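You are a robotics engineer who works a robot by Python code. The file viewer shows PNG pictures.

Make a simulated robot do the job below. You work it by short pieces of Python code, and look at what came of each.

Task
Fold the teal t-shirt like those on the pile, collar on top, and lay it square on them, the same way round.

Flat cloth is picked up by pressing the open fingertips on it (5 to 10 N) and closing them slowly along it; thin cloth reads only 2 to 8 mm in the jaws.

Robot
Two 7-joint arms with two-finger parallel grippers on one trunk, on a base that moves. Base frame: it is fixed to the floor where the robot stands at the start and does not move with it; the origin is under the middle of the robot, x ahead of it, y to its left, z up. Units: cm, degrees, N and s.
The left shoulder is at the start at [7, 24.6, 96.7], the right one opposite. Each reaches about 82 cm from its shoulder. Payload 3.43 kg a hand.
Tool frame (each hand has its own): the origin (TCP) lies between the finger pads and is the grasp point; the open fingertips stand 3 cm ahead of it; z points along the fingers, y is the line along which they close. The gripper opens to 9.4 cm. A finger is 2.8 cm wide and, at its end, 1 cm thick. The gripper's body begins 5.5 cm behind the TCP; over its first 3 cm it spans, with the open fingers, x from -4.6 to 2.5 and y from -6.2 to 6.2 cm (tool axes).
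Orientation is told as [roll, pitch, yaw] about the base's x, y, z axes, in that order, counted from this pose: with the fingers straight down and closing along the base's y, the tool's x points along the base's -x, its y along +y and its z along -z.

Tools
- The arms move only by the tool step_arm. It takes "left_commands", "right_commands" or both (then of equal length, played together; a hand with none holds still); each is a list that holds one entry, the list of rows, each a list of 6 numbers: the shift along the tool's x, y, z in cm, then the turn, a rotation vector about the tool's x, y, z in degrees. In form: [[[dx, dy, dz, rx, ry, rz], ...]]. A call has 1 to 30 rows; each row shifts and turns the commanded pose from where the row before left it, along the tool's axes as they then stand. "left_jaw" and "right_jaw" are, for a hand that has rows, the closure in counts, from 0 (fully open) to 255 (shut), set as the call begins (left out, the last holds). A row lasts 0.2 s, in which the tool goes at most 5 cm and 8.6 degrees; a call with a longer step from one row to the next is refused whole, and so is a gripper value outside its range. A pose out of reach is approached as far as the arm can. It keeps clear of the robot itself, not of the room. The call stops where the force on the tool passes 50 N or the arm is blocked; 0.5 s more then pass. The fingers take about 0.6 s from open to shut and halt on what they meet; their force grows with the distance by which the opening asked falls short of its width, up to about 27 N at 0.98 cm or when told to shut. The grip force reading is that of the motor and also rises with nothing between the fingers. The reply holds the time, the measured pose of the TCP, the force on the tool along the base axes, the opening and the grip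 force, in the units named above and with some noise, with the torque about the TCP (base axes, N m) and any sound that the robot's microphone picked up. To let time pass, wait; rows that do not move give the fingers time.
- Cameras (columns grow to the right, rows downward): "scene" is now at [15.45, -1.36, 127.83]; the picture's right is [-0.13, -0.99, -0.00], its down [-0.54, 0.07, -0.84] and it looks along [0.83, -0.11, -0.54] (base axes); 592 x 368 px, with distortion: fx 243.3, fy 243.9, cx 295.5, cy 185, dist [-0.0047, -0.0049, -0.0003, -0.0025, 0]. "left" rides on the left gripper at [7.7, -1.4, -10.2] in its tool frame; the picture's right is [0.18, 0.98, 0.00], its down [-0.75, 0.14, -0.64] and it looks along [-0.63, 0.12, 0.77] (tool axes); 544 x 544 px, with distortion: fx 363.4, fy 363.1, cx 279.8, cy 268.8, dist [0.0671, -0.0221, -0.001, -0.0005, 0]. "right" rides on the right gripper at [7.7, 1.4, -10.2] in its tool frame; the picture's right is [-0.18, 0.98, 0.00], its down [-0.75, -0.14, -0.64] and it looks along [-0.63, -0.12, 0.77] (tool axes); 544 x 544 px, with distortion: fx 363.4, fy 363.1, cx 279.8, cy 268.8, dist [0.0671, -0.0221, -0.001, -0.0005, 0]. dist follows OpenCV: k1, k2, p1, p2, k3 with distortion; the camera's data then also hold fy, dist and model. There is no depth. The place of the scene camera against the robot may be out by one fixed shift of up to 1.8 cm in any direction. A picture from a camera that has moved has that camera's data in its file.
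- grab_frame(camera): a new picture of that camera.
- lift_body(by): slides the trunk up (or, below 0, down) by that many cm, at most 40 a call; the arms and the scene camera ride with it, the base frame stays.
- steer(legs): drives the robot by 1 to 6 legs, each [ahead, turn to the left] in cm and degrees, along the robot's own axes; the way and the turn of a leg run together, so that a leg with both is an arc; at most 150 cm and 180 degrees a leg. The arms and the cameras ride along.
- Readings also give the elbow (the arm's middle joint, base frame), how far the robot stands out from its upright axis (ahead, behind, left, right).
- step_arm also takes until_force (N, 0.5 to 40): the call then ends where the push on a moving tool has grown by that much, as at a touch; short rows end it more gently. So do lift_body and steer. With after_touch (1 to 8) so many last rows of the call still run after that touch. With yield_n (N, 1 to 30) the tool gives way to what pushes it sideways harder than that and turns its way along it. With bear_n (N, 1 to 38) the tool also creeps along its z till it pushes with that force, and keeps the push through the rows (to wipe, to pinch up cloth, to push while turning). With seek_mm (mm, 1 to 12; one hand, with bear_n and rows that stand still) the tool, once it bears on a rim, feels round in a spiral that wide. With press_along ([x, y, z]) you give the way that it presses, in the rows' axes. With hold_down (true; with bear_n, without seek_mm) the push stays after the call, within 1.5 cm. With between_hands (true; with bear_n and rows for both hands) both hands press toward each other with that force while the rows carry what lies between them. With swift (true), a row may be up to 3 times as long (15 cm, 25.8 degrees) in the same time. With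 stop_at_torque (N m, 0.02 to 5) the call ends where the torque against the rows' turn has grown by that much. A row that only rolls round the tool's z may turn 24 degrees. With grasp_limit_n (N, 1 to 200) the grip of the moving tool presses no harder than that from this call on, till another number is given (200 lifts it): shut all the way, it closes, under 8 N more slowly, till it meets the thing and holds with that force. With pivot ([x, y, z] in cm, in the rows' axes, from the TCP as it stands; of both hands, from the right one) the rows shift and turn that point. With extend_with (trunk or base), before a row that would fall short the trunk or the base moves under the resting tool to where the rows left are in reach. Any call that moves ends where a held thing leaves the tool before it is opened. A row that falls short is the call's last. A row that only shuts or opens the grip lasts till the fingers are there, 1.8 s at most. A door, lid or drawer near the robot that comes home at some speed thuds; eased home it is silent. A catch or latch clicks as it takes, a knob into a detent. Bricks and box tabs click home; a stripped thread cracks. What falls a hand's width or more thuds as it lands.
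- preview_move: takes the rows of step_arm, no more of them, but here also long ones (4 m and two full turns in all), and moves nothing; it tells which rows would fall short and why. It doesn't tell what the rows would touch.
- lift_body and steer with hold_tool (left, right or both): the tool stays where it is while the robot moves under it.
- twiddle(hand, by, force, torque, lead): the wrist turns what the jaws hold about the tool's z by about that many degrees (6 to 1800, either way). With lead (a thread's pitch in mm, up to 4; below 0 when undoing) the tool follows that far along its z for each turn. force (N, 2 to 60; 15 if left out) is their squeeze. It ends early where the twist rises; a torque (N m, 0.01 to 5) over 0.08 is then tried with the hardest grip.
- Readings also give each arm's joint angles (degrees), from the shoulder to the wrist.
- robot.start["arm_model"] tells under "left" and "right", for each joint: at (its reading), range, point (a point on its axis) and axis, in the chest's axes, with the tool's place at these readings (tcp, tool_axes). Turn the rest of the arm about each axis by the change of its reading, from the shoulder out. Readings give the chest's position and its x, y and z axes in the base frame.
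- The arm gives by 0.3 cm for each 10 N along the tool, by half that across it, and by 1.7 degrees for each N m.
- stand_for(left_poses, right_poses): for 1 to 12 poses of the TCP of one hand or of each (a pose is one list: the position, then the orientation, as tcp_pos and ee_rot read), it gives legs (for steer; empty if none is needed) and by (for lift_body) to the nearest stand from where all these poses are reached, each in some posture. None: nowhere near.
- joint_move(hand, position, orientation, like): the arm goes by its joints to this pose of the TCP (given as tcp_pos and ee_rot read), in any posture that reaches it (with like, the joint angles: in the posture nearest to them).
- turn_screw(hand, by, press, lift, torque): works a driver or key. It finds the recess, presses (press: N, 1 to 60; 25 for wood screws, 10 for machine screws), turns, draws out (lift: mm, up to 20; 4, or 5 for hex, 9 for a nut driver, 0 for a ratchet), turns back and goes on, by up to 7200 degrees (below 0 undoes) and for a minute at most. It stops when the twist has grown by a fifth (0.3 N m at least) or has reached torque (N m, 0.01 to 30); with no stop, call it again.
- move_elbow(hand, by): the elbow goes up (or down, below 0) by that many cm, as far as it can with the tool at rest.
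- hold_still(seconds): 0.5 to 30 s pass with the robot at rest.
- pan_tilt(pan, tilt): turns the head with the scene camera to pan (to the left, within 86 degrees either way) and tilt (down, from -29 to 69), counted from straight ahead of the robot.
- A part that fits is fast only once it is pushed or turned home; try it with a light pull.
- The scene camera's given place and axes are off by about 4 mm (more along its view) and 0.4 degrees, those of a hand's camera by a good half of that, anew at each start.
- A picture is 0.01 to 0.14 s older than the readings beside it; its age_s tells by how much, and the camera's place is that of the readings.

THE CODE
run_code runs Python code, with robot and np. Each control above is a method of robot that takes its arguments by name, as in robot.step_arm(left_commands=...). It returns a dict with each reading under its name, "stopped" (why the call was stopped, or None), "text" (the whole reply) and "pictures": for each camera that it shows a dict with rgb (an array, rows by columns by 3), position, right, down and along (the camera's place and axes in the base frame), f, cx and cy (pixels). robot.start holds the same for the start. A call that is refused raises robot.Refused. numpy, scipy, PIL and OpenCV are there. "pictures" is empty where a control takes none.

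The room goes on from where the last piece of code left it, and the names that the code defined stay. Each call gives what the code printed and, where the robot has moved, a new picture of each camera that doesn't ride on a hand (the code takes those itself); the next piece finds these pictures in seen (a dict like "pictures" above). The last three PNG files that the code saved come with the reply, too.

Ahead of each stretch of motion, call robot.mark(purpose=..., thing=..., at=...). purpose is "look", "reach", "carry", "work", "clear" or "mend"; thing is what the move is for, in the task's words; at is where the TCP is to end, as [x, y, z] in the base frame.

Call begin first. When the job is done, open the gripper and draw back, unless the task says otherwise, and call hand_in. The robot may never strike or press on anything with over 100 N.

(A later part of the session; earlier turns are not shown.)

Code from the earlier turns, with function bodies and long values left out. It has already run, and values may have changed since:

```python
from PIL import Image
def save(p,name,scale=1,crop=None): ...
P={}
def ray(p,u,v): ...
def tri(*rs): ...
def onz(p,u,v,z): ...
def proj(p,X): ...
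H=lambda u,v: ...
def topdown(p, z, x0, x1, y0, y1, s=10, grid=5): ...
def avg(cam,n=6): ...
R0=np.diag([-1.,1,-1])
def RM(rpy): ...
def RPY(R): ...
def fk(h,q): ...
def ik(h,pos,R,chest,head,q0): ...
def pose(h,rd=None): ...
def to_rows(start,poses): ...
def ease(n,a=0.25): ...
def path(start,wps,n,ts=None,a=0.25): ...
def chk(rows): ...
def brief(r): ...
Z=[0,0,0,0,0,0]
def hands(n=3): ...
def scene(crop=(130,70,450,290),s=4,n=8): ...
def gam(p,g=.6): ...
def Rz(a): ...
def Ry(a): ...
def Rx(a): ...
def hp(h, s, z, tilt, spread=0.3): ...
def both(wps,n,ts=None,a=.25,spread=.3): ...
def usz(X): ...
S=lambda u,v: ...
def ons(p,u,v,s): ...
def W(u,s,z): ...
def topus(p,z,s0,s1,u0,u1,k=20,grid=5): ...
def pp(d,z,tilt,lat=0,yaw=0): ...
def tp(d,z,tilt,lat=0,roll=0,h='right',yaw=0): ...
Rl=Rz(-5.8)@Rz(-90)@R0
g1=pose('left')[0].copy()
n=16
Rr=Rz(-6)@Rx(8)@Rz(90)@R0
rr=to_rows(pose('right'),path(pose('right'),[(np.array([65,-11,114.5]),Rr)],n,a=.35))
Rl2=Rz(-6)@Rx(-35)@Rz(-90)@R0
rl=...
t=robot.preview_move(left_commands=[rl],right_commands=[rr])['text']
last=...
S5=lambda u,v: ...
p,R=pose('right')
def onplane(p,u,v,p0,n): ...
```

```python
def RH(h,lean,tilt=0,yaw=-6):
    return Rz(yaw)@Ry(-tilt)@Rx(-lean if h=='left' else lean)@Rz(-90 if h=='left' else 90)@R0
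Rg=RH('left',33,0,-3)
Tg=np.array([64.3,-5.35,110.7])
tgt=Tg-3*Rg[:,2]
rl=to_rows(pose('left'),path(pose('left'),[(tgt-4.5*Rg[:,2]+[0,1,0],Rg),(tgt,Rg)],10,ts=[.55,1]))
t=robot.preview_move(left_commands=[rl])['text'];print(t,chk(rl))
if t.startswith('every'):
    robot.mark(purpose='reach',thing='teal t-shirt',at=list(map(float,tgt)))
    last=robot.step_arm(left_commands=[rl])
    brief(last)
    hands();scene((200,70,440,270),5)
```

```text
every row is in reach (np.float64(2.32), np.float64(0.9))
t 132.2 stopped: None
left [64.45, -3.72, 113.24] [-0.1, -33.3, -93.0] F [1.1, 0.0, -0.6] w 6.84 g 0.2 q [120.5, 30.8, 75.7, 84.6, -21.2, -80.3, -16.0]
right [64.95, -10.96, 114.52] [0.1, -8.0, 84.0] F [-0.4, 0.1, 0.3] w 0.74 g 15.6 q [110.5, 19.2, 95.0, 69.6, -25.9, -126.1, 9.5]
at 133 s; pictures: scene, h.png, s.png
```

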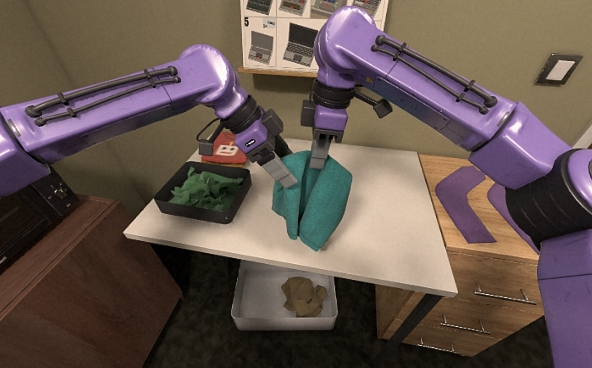

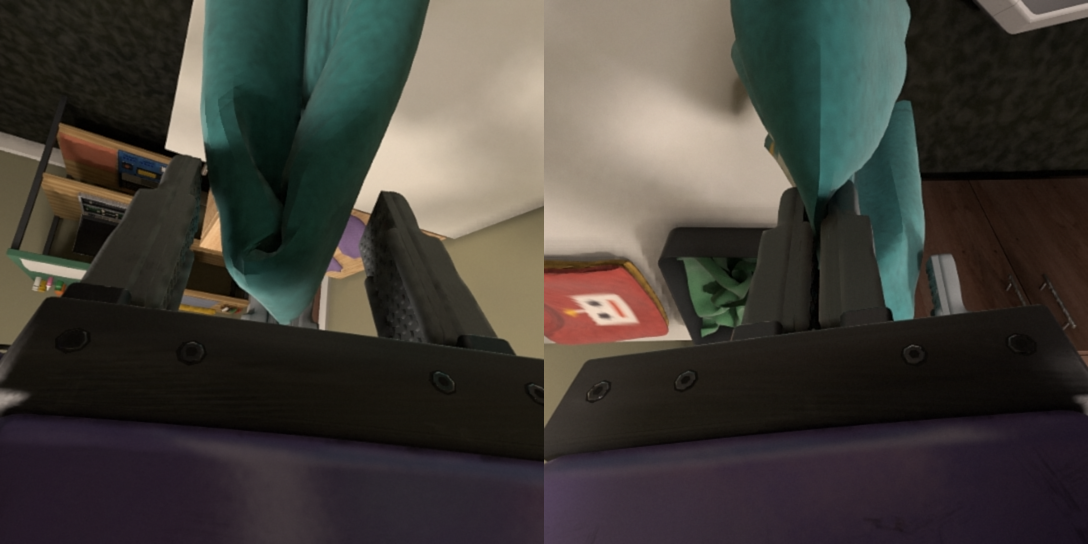

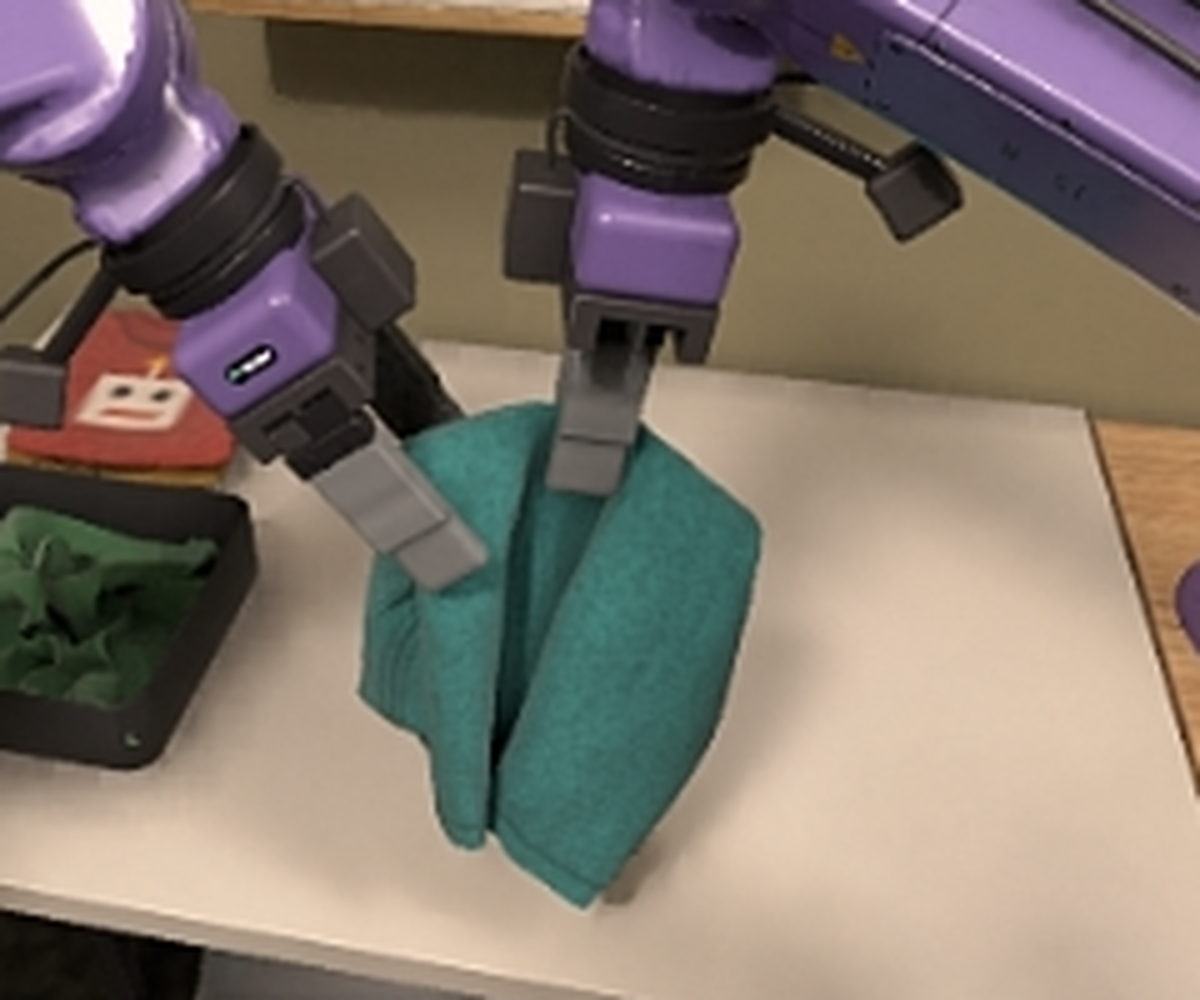

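```python
robot.mark(purpose='work',thing='teal t-shirt',at=list(map(float,tgt)))
last=robot.step_arm(left_commands=[[Z]],left_jaw=255,grasp_limit_n=25)
brief(last)
hands();scene((230,100,390,260),7)
```

```text
t 133.9 stopped: None
left [64.47, -3.72, 113.27] [-0.2, -33.3, -92.9] F [1.4, 0.6, -0.6] w 0.93 g 27.6 q [120.6, 30.8, 75.6, 84.5, -21.1, -80.4, -16.0]
right [64.94, -10.96, 114.52] [0.2, -8.0, 84.0] F [-0.2, -0.4, 0.3] w 0.74 g 15.9 q [110.5, 19.2, 95.0, 69.6, -25.8, -126.1, 9.4]
at 135 s; pictures: scene, h.png, s.png
```

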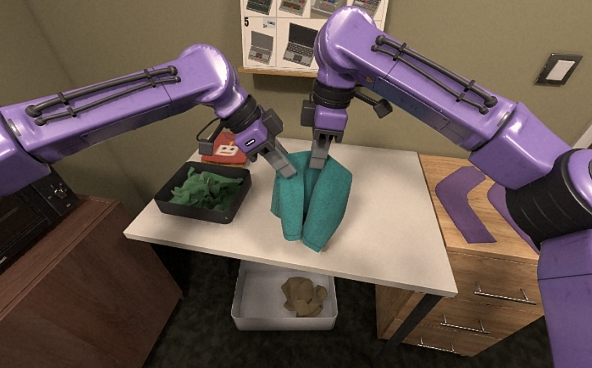

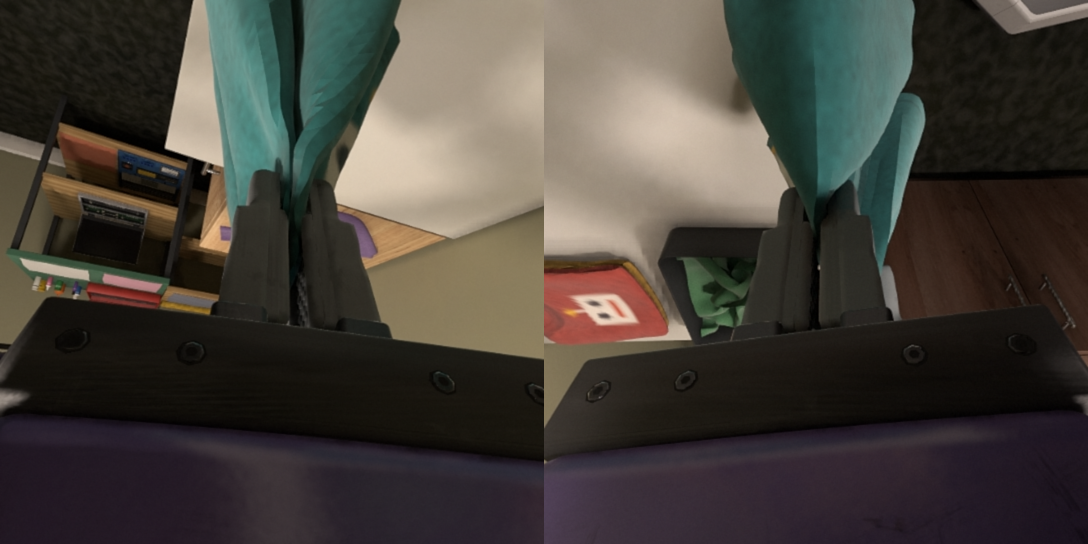

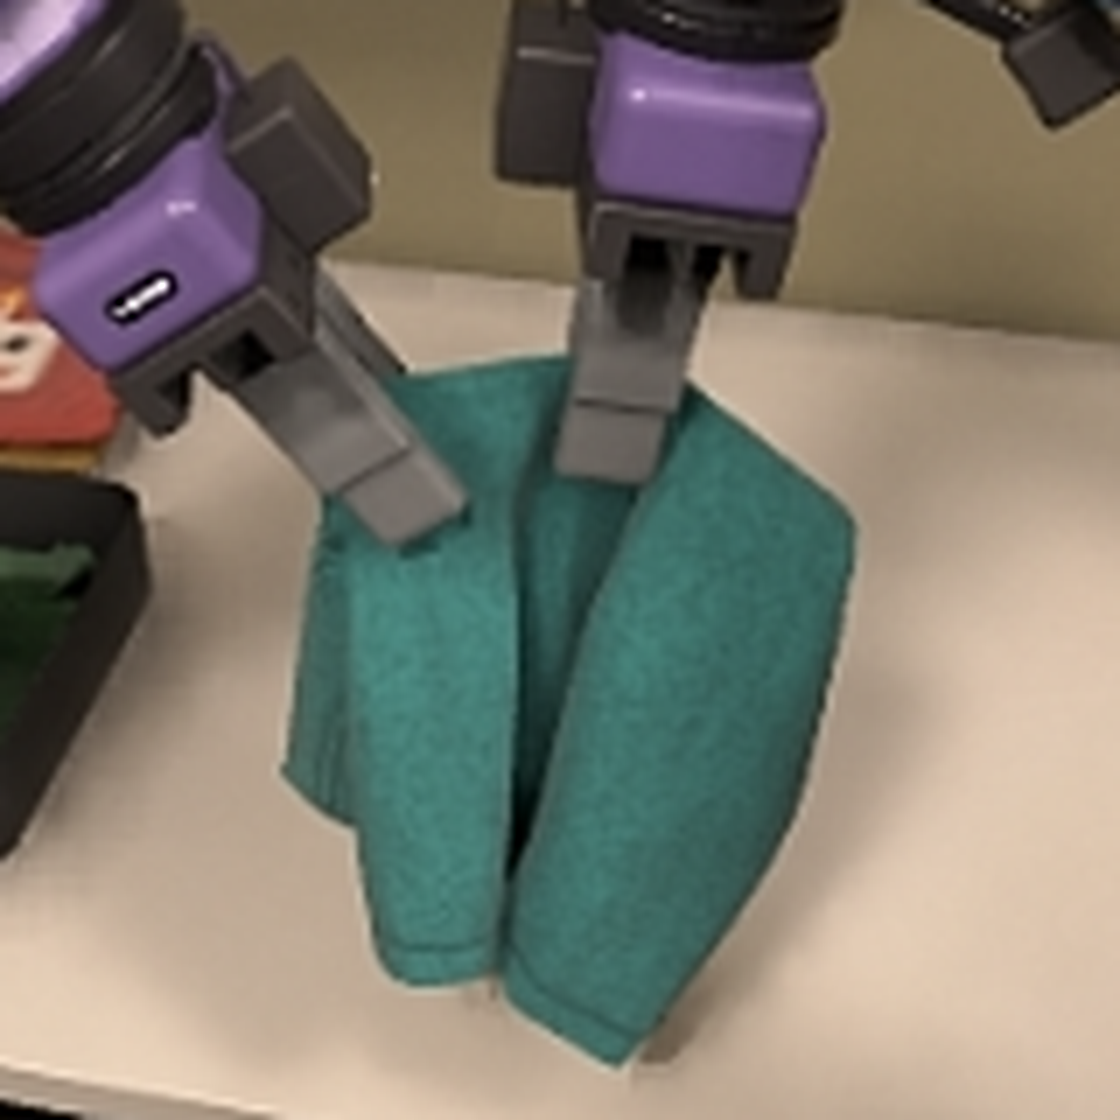

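```python
last=robot.step_arm(right_commands=[[Z]*2],right_jaw=255,grasp_limit_n=3)
brief(last)
hands();scene((230,100,390,260),7)
```

```text
t 135.2 stopped: None
left [64.47, -3.72, 113.26] [-0.2, -33.3, -92.9] F [1.6, 0.6, -0.8] w 0.93 g 27.2 q [120.6, 30.8, 75.6, 84.5, -21.1, -80.4, -16.0]
right [64.94, -10.96, 114.52] [0.2, -8.0, 84.0] F [-0.3, -0.6, 0.2] w 0.74 g 15.5 q [110.5, 19.2, 95.0, 69.6, -25.9, -126.1, 9.4]
at 135 s; pictures: scene, h.png, s.png
```

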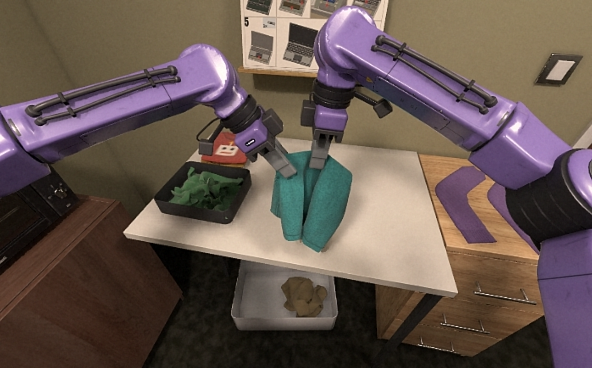

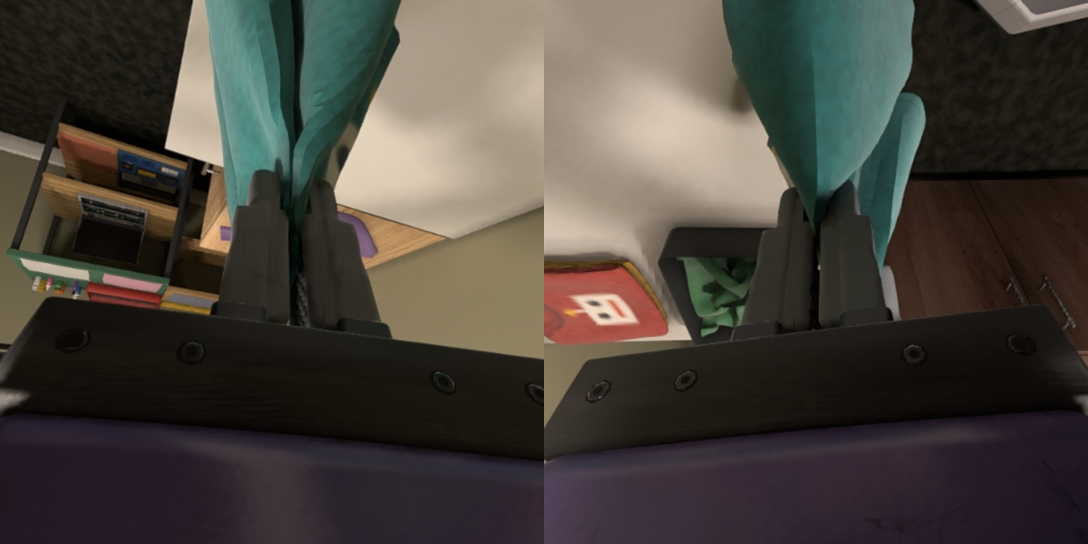

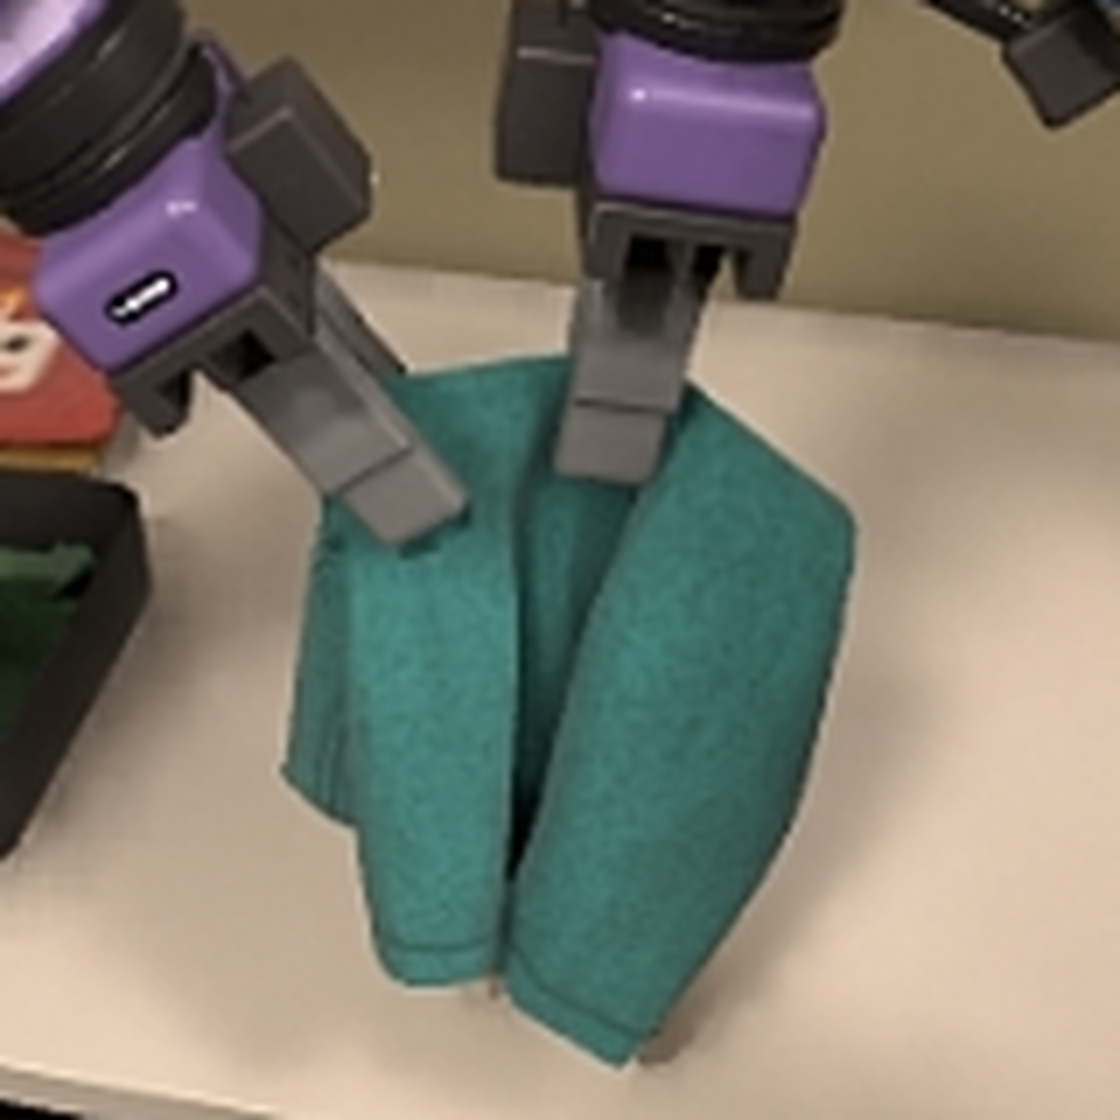

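```python
print(last['text'][:300])
last=robot.hold_still(seconds=0.6)
brief(last)
```

```text
t: 135.2
left_tcp_pos: [64.47, -3.72, 113.26]
left_ee_rot: [-0.2, -33.3, -92.9]
left_ft_force: [1.6, 0.6, -0.8]
left_mean force: [1.29, 0.51, -0.71]
left_torque: [-0.14, 0.18, -0.06]
left_width: 0.93
left_grip_force: 27.2
left_joint angles: [120.6, 30.8, 75.6, 84.5, -21.1, -80.4, -16.0]
left_elbow: 
t 135.8 stopped: None
left [64.47, -3.72, 113.26] [-0.2, -33.3, -92.9] F [1.5, 0.6, -0.2] w 0.93 g 26.7 q [120.6, 30.8, 75.6, 84.5, -21.1, -80.4, -16.0]
right [64.94, -10.96, 114.52] [0.2, -8.0, 84.0] F [-0.8, -0.6, 0.5] w 0.74 g 15.5 q [110.5, 19.2, 95.0, 69.6, -25.9, -126.1, 9.4]
at 136 s; pictures: scene
```

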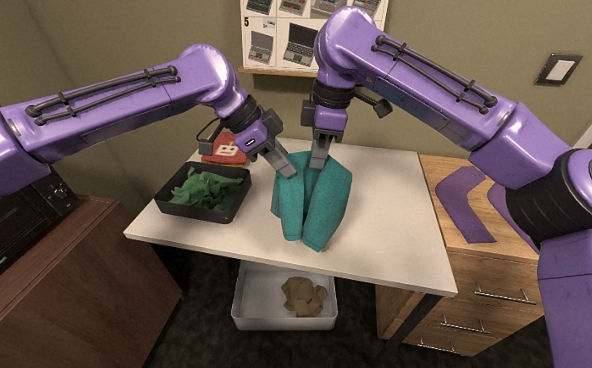

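```python
def rigid(dp,Rw=np.eye(3),c=None,src=None):
    out={}
    for h in ['left','right']:
        p,R=(src[h] if src else pose(h));cc=c if c is not None else p
        out[h]=(cc+Rw@(p-cc)+np.array(dp,float),Rw@R)
    return out
def go2(wps,n,ts=None,a=.25,pre=0,check=True,**kw):
    global last
    m={h:[Z]*pre+to_rows(pose(h),path(pose(h),[w[h] for w in wps],n,ts,a)) for h in wps[0]}
    args={h+'_commands':[m[h]] for h in m}
    t=robot.preview_move(**args)['text'];print(t,[chk(m[h]) for h in m])
    if t.startswith('every') and check:
        last=robot.step_arm(**args,**kw);brief(last);return True
    return False
robot.mark(purpose='carry',thing='teal t-shirt',at=[93,-15,117])
if go2([rigid([0,-9.5,2.5])],9,a=.4,grasp_limit_n=25):
    last=robot.steer(legs=[[10,14],[18.2,-10]])
    brief(last);print(last['robot x, y, heading'],last['left_elbow'],last['right_elbow'])
    hands();scene((200,70,440,270),5)
```

```text
every row is in reach [(np.float64(1.8), np.float64(0.0)), (np.float64(1.8), np.float64(0.0))]
t 138.0 stopped: None
left [64.47, -13.25, 115.68] [-0.2, -33.3, -92.9] F [0.8, 0.3, -0.6] w 0.92 g 27.0 q [120.6, 13.1, 77.2, 68.6, -18.2, -81.3, -12.8]
right [64.9, -20.48, 117.03] [0.1, -8.0, 84.1] F [-0.2, 0.2, -1.4] w 0.74 g 15.7 q [112.5, 29.9, 95.3, 70.6, -19.9, -134.7, 6.7]
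t 141.0 stopped: None
left [92.33, -7.76, 115.88] [0.5, -33.2, -88.8] F [0.3, 0.3, -0.5] w 0.92 g 27.4 q [120.8, 12.9, 77.1, 68.7, -18.4, -81.0, -12.8]
right [93.32, -14.87, 117.27] [0.0, -8.0, 88.6] F [0.3, -0.9, -0.2] w 0.73 g 15.4 q [112.7, 30.0, 95.2, 70.6, -19.8, -134.8, 6.5]
[38.77, 0.65, -1.2] [71.3, 28.3, 126.6] [69.1, -36.4, 122.9]
at 144 s; pictures: scene, h.png, s.png
```

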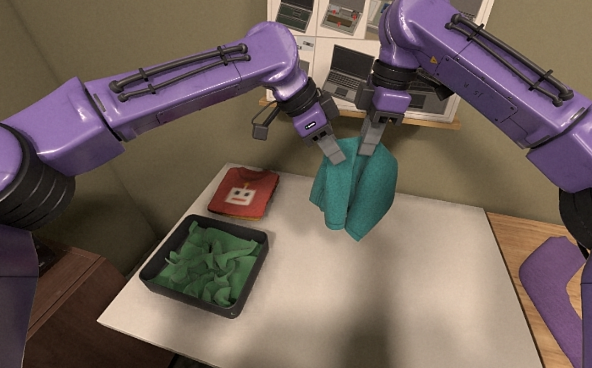

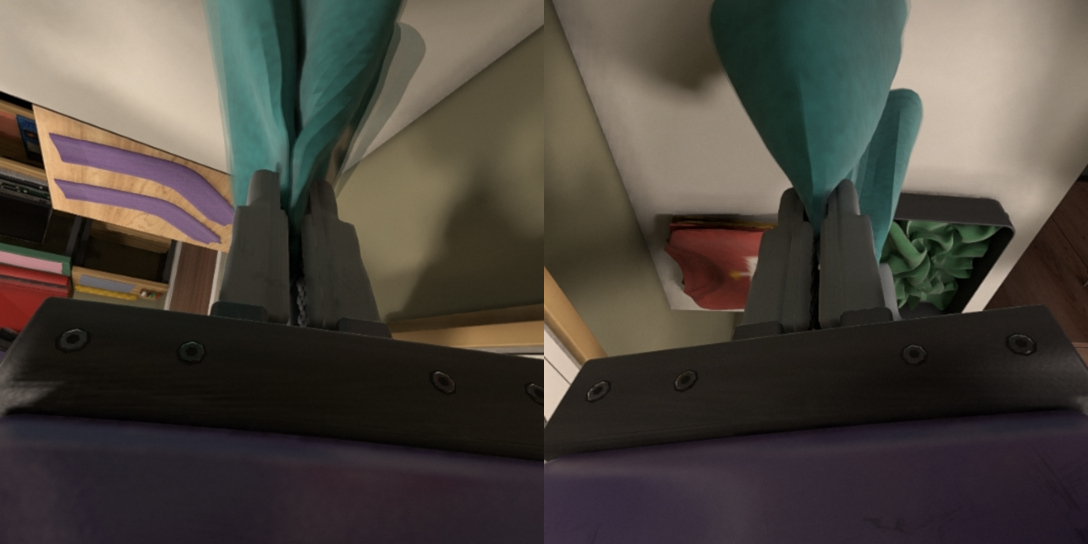

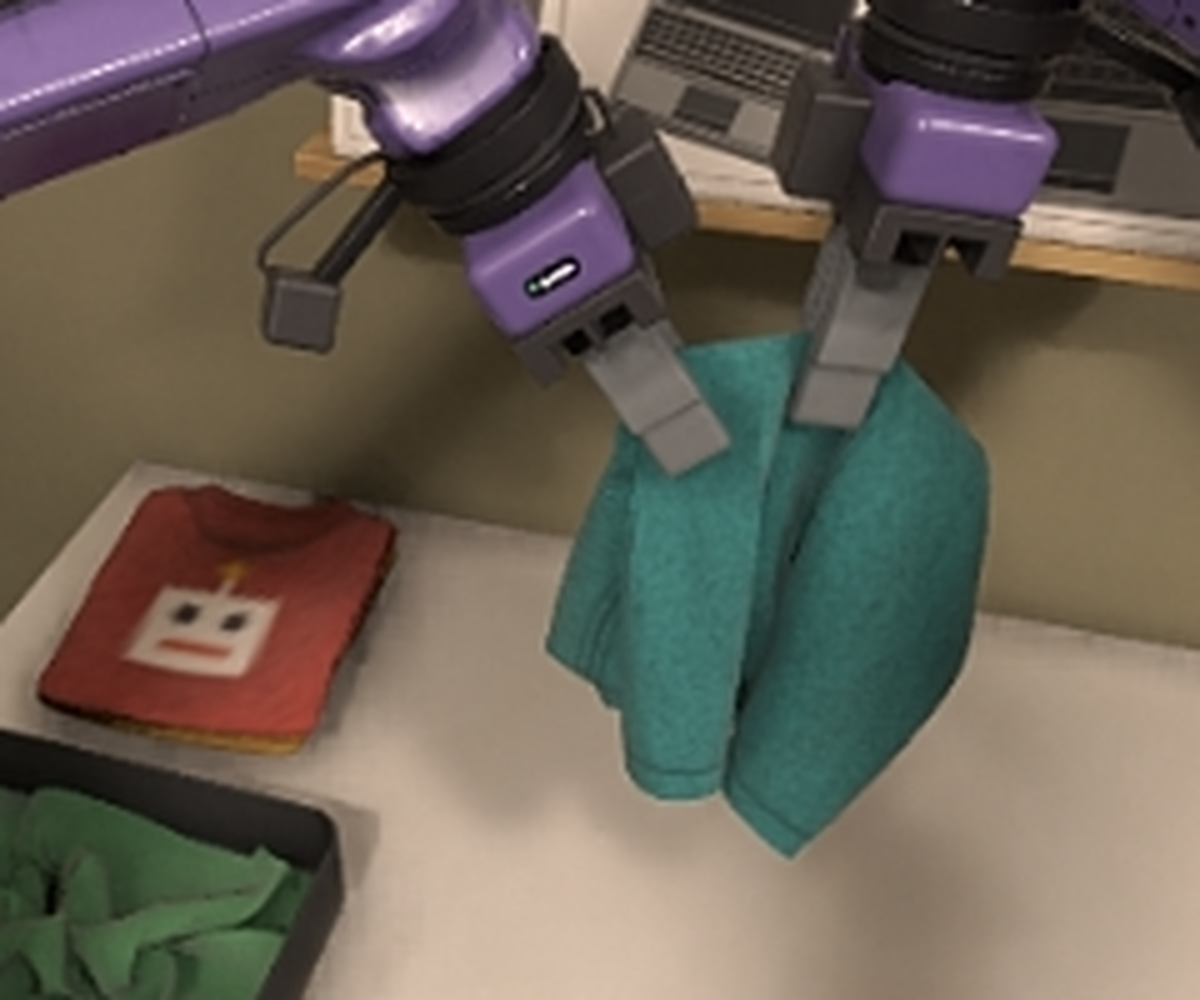

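```python
hands(6);scene((200,70,440,270),5,12);P['c']=P['s']
print('shelf left',tri(ray(P['c'],*S5(297,160)),ray(P['b'],237.5,54.5),ray(P['scene'],233.5,66)))
print('shelf right',tri(ray(P['c'],461,125),ray(P['b'],386,63),ray(P['scene'],367,69)))
Image.fromarray(topdown(P['c'],88.5,85,130,-5,40,20)).save('t.png')
```

```text
shelf left (array([113.91,   8.15, 116.01]), [np.float64(0.2725168087240994), np.float64(0.42077169285460736), np.float64(0.14900540295504272)])
shelf right (array([100.28, -36.5 , 116.19]), [np.float64(0.20074531804609744), np.float64(0.17858795314104814), np.float64(0.1341750572657828)])
at 144 s; pictures: h.png, s.png, t.png
```

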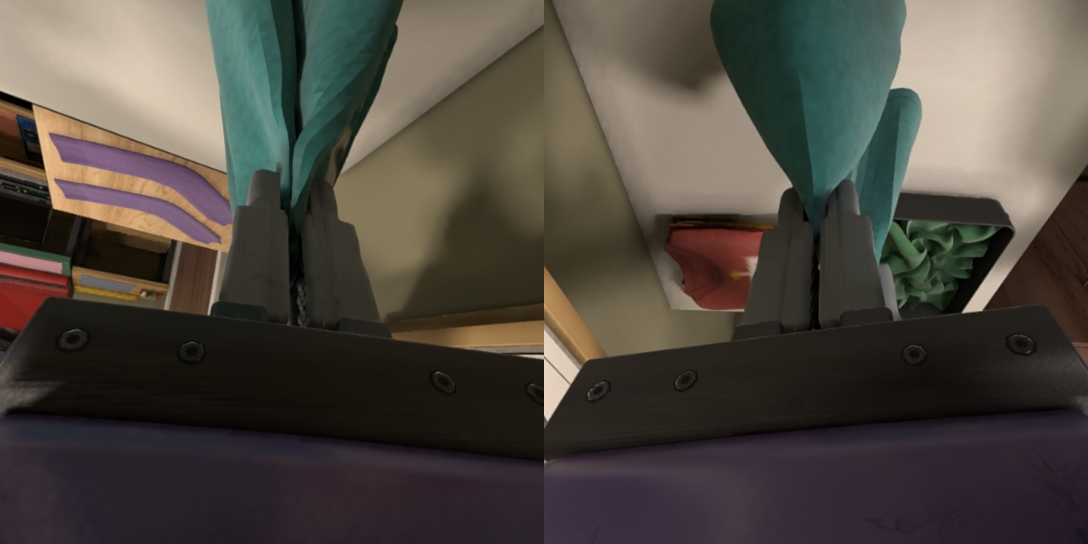

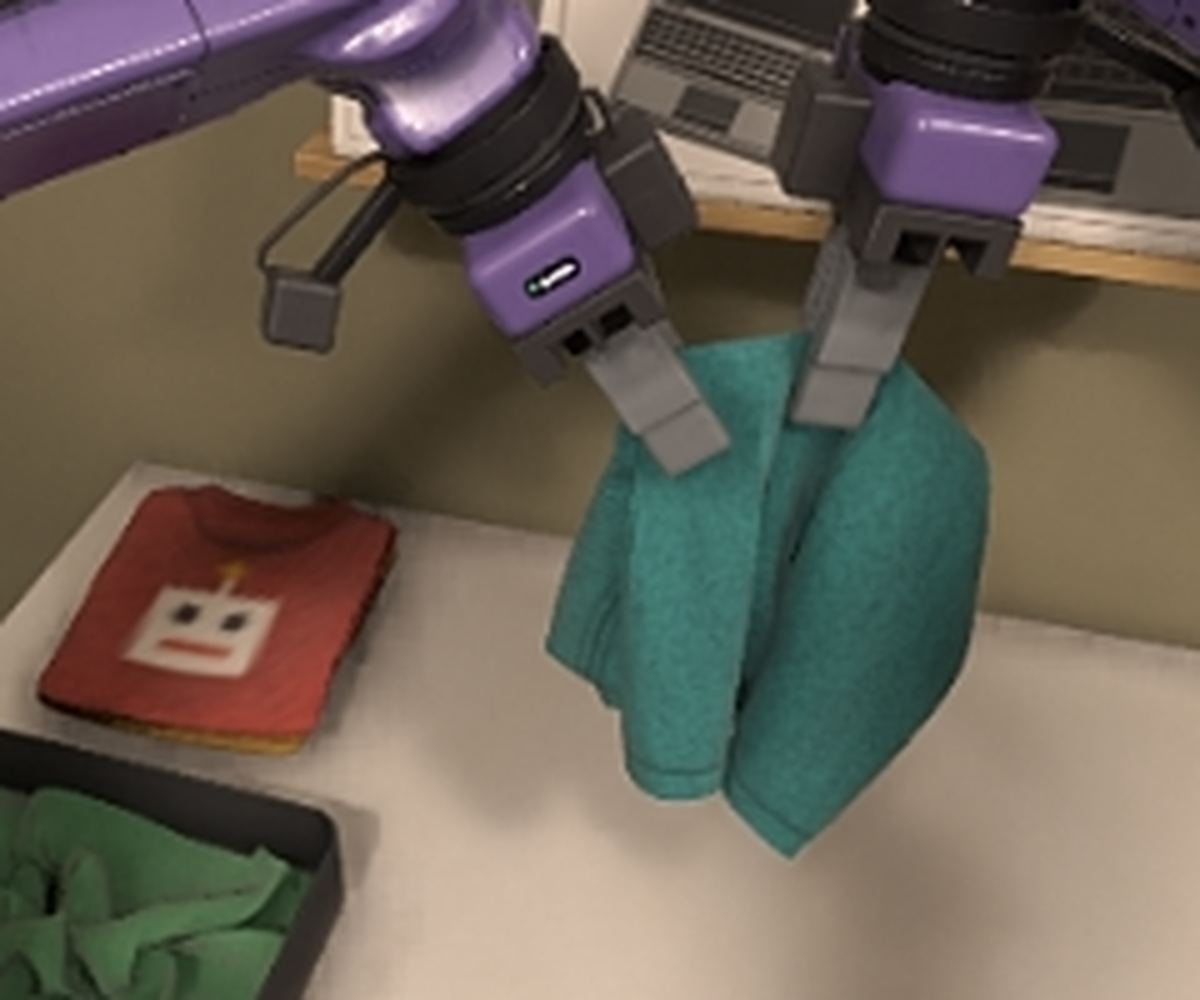

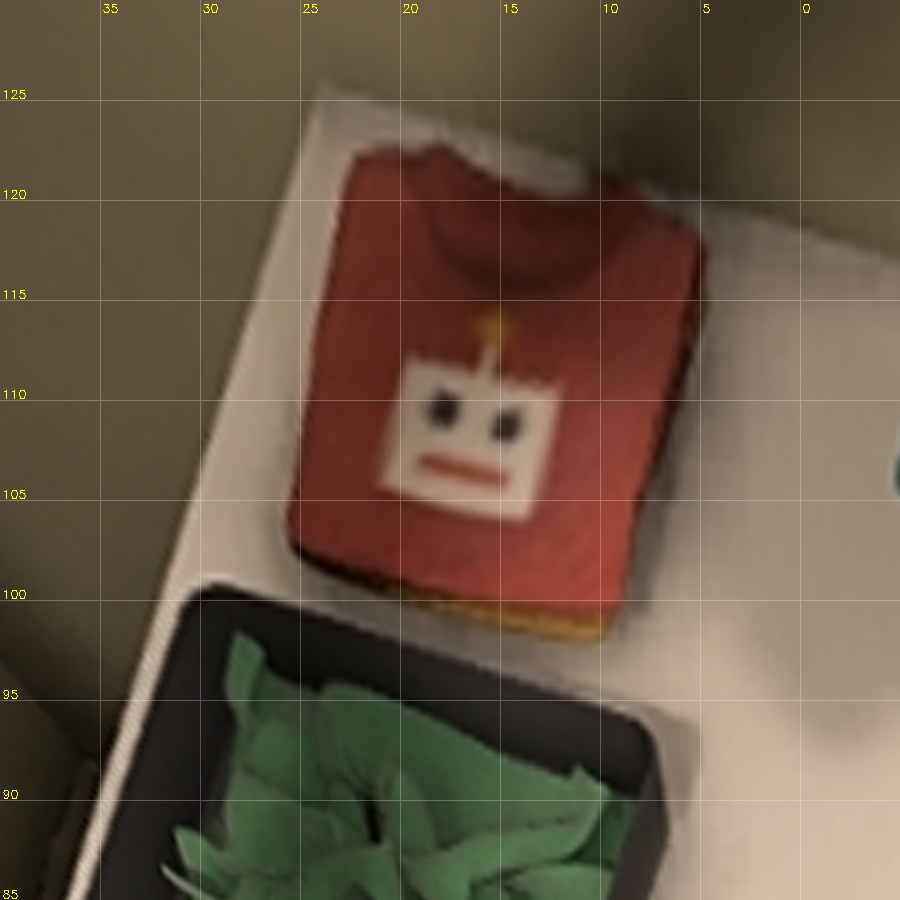

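```python
robot.mark(purpose='mend',thing='teal t-shirt',at=[75.8,-14.9,96.8])
if go2([rigid([-0.3,0,-4.5]),rigid([-7,0,-9.3]),rigid([-13,0,-15.3]),rigid([-17.5,0,-20.5])],22,a=.2):
    hands();scene((230,200,450,368),5.5)
```

```text
every row is in reach [(np.float64(1.86), np.float64(0.0)), (np.float64(1.86), np.float64(0.0))]
t 149.0 stopped: None
left [75.17, -7.78, 95.28] [0.2, -33.1, -88.6] F [1.1, -0.1, -0.6] w 0.92 g 27.0 q [125.2, 18.9, 58.0, 119.9, -57.1, -30.4, 3.9]
right [76.19, -14.92, 96.68] [0.1, -8.0, 88.6] F [-0.3, -0.4, -0.9] w 0.73 g 15.3 q [91.9, 59.5, 94.0, 130.1, -50.1, -104.2, 13.7]
at 154 s; pictures: scene, h.png, s.png
```

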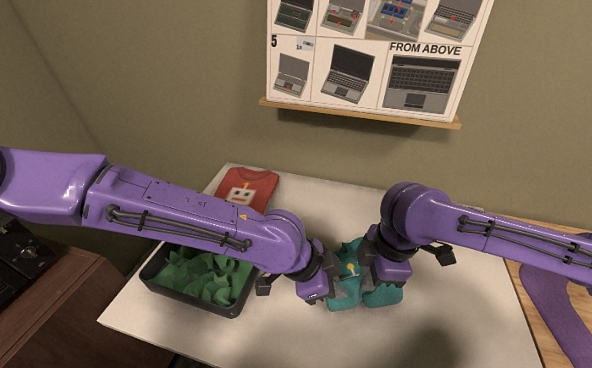

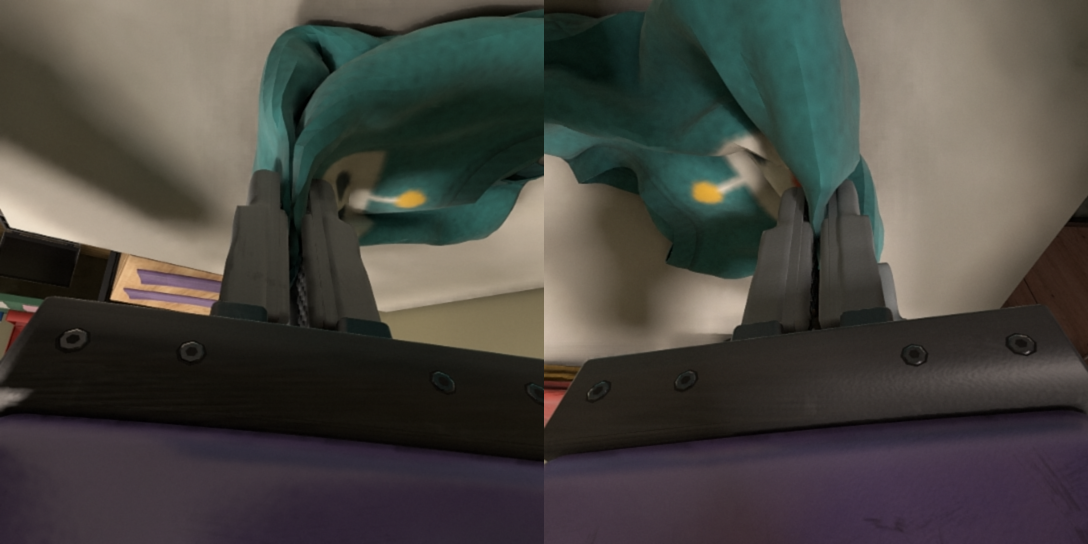

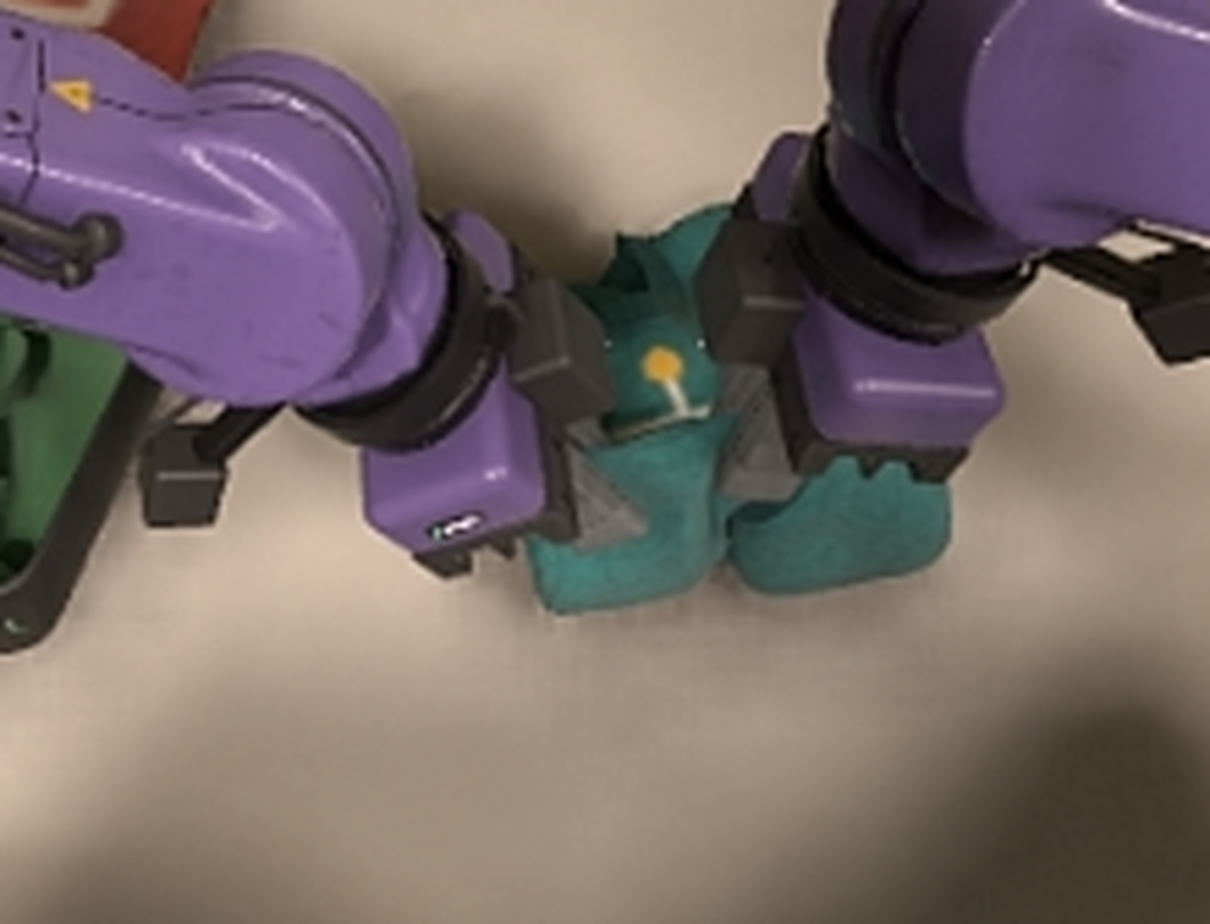

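```python
def tip(h):
    p,R=pose(h);return p+3*R[:,2]
def at_tip(T,R): return (np.array(T,float)-3*R[:,2],R)
T0=tip('right');print(T0)
Rr=RH('right',22,0,-1.4)
robot.mark(purpose='mend',thing='teal t-shirt',at=[76.1,-20.5,93.5])
if go2([{'right':at_tip(T0+[0,-3.2,-1.3],Rr)}],5,pre=2,right_jaw=125):
    hands();scene((230,200,450,368),5.5)
```

```text
[ 76.19 -14.5   93.71]
every row is in reach [(np.float64(1.1), np.float64(3.68))]
t 156.6 stopped: None
left [75.18, -7.77, 95.28] [0.2, -33.1, -88.6] F [1.0, 0.3, -1.0] w 0.92 g 27.3 q [125.1, 19.0, 58.0, 119.9, -57.1, -30.5, 3.8]
right [76.14, -18.8, 95.17] [0.1, -22.0, 88.7] F [0.0, 0.1, 0.7] w 4.73 g 0.0 q [83.8, 75.8, 97.4, 132.1, -51.8, -88.0, -9.6]
at 157 s; pictures: scene, h.png, s.png
```

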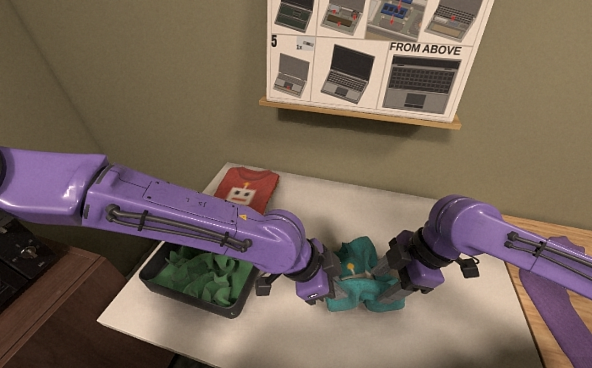

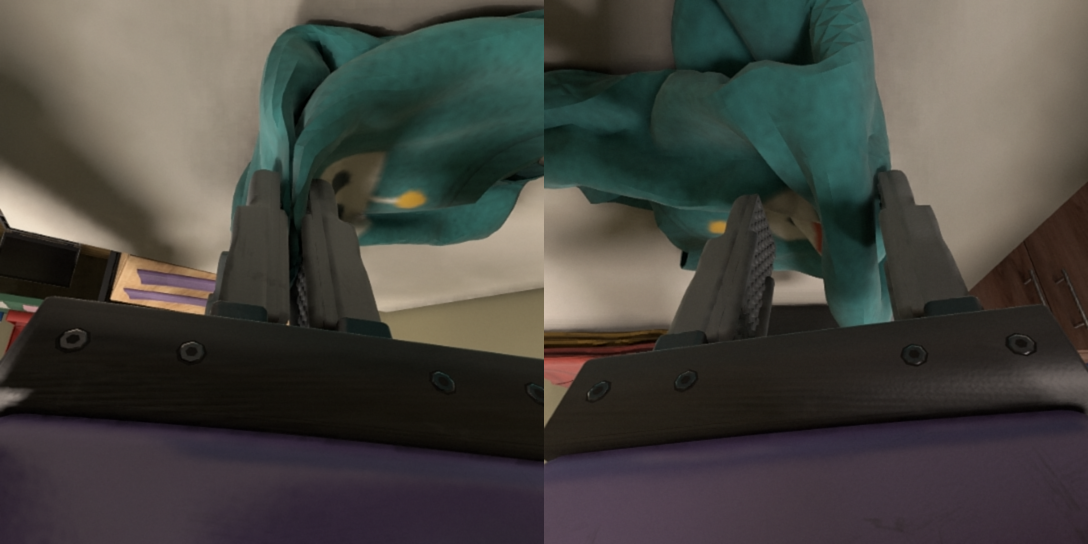

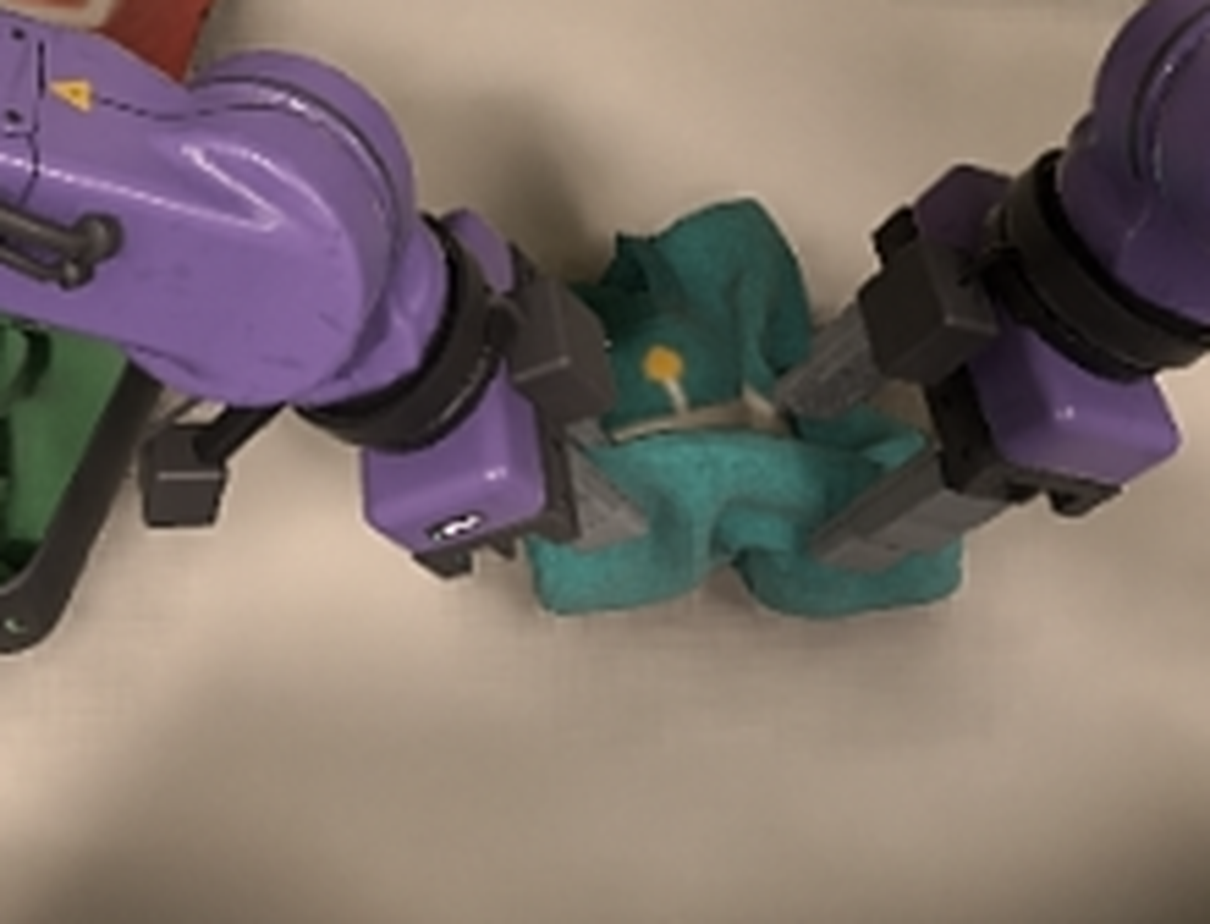

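```python
hands(10);scene((320,230,430,325),11,14)
save(gam(P['s'],.75),'s.png',11,(320,230,430,325))
save(gam(P['r'],.65),'a.png',3.2,(60,0,420,340))
```

```text
at 157 s; pictures: h.png, s.png, a.png
```

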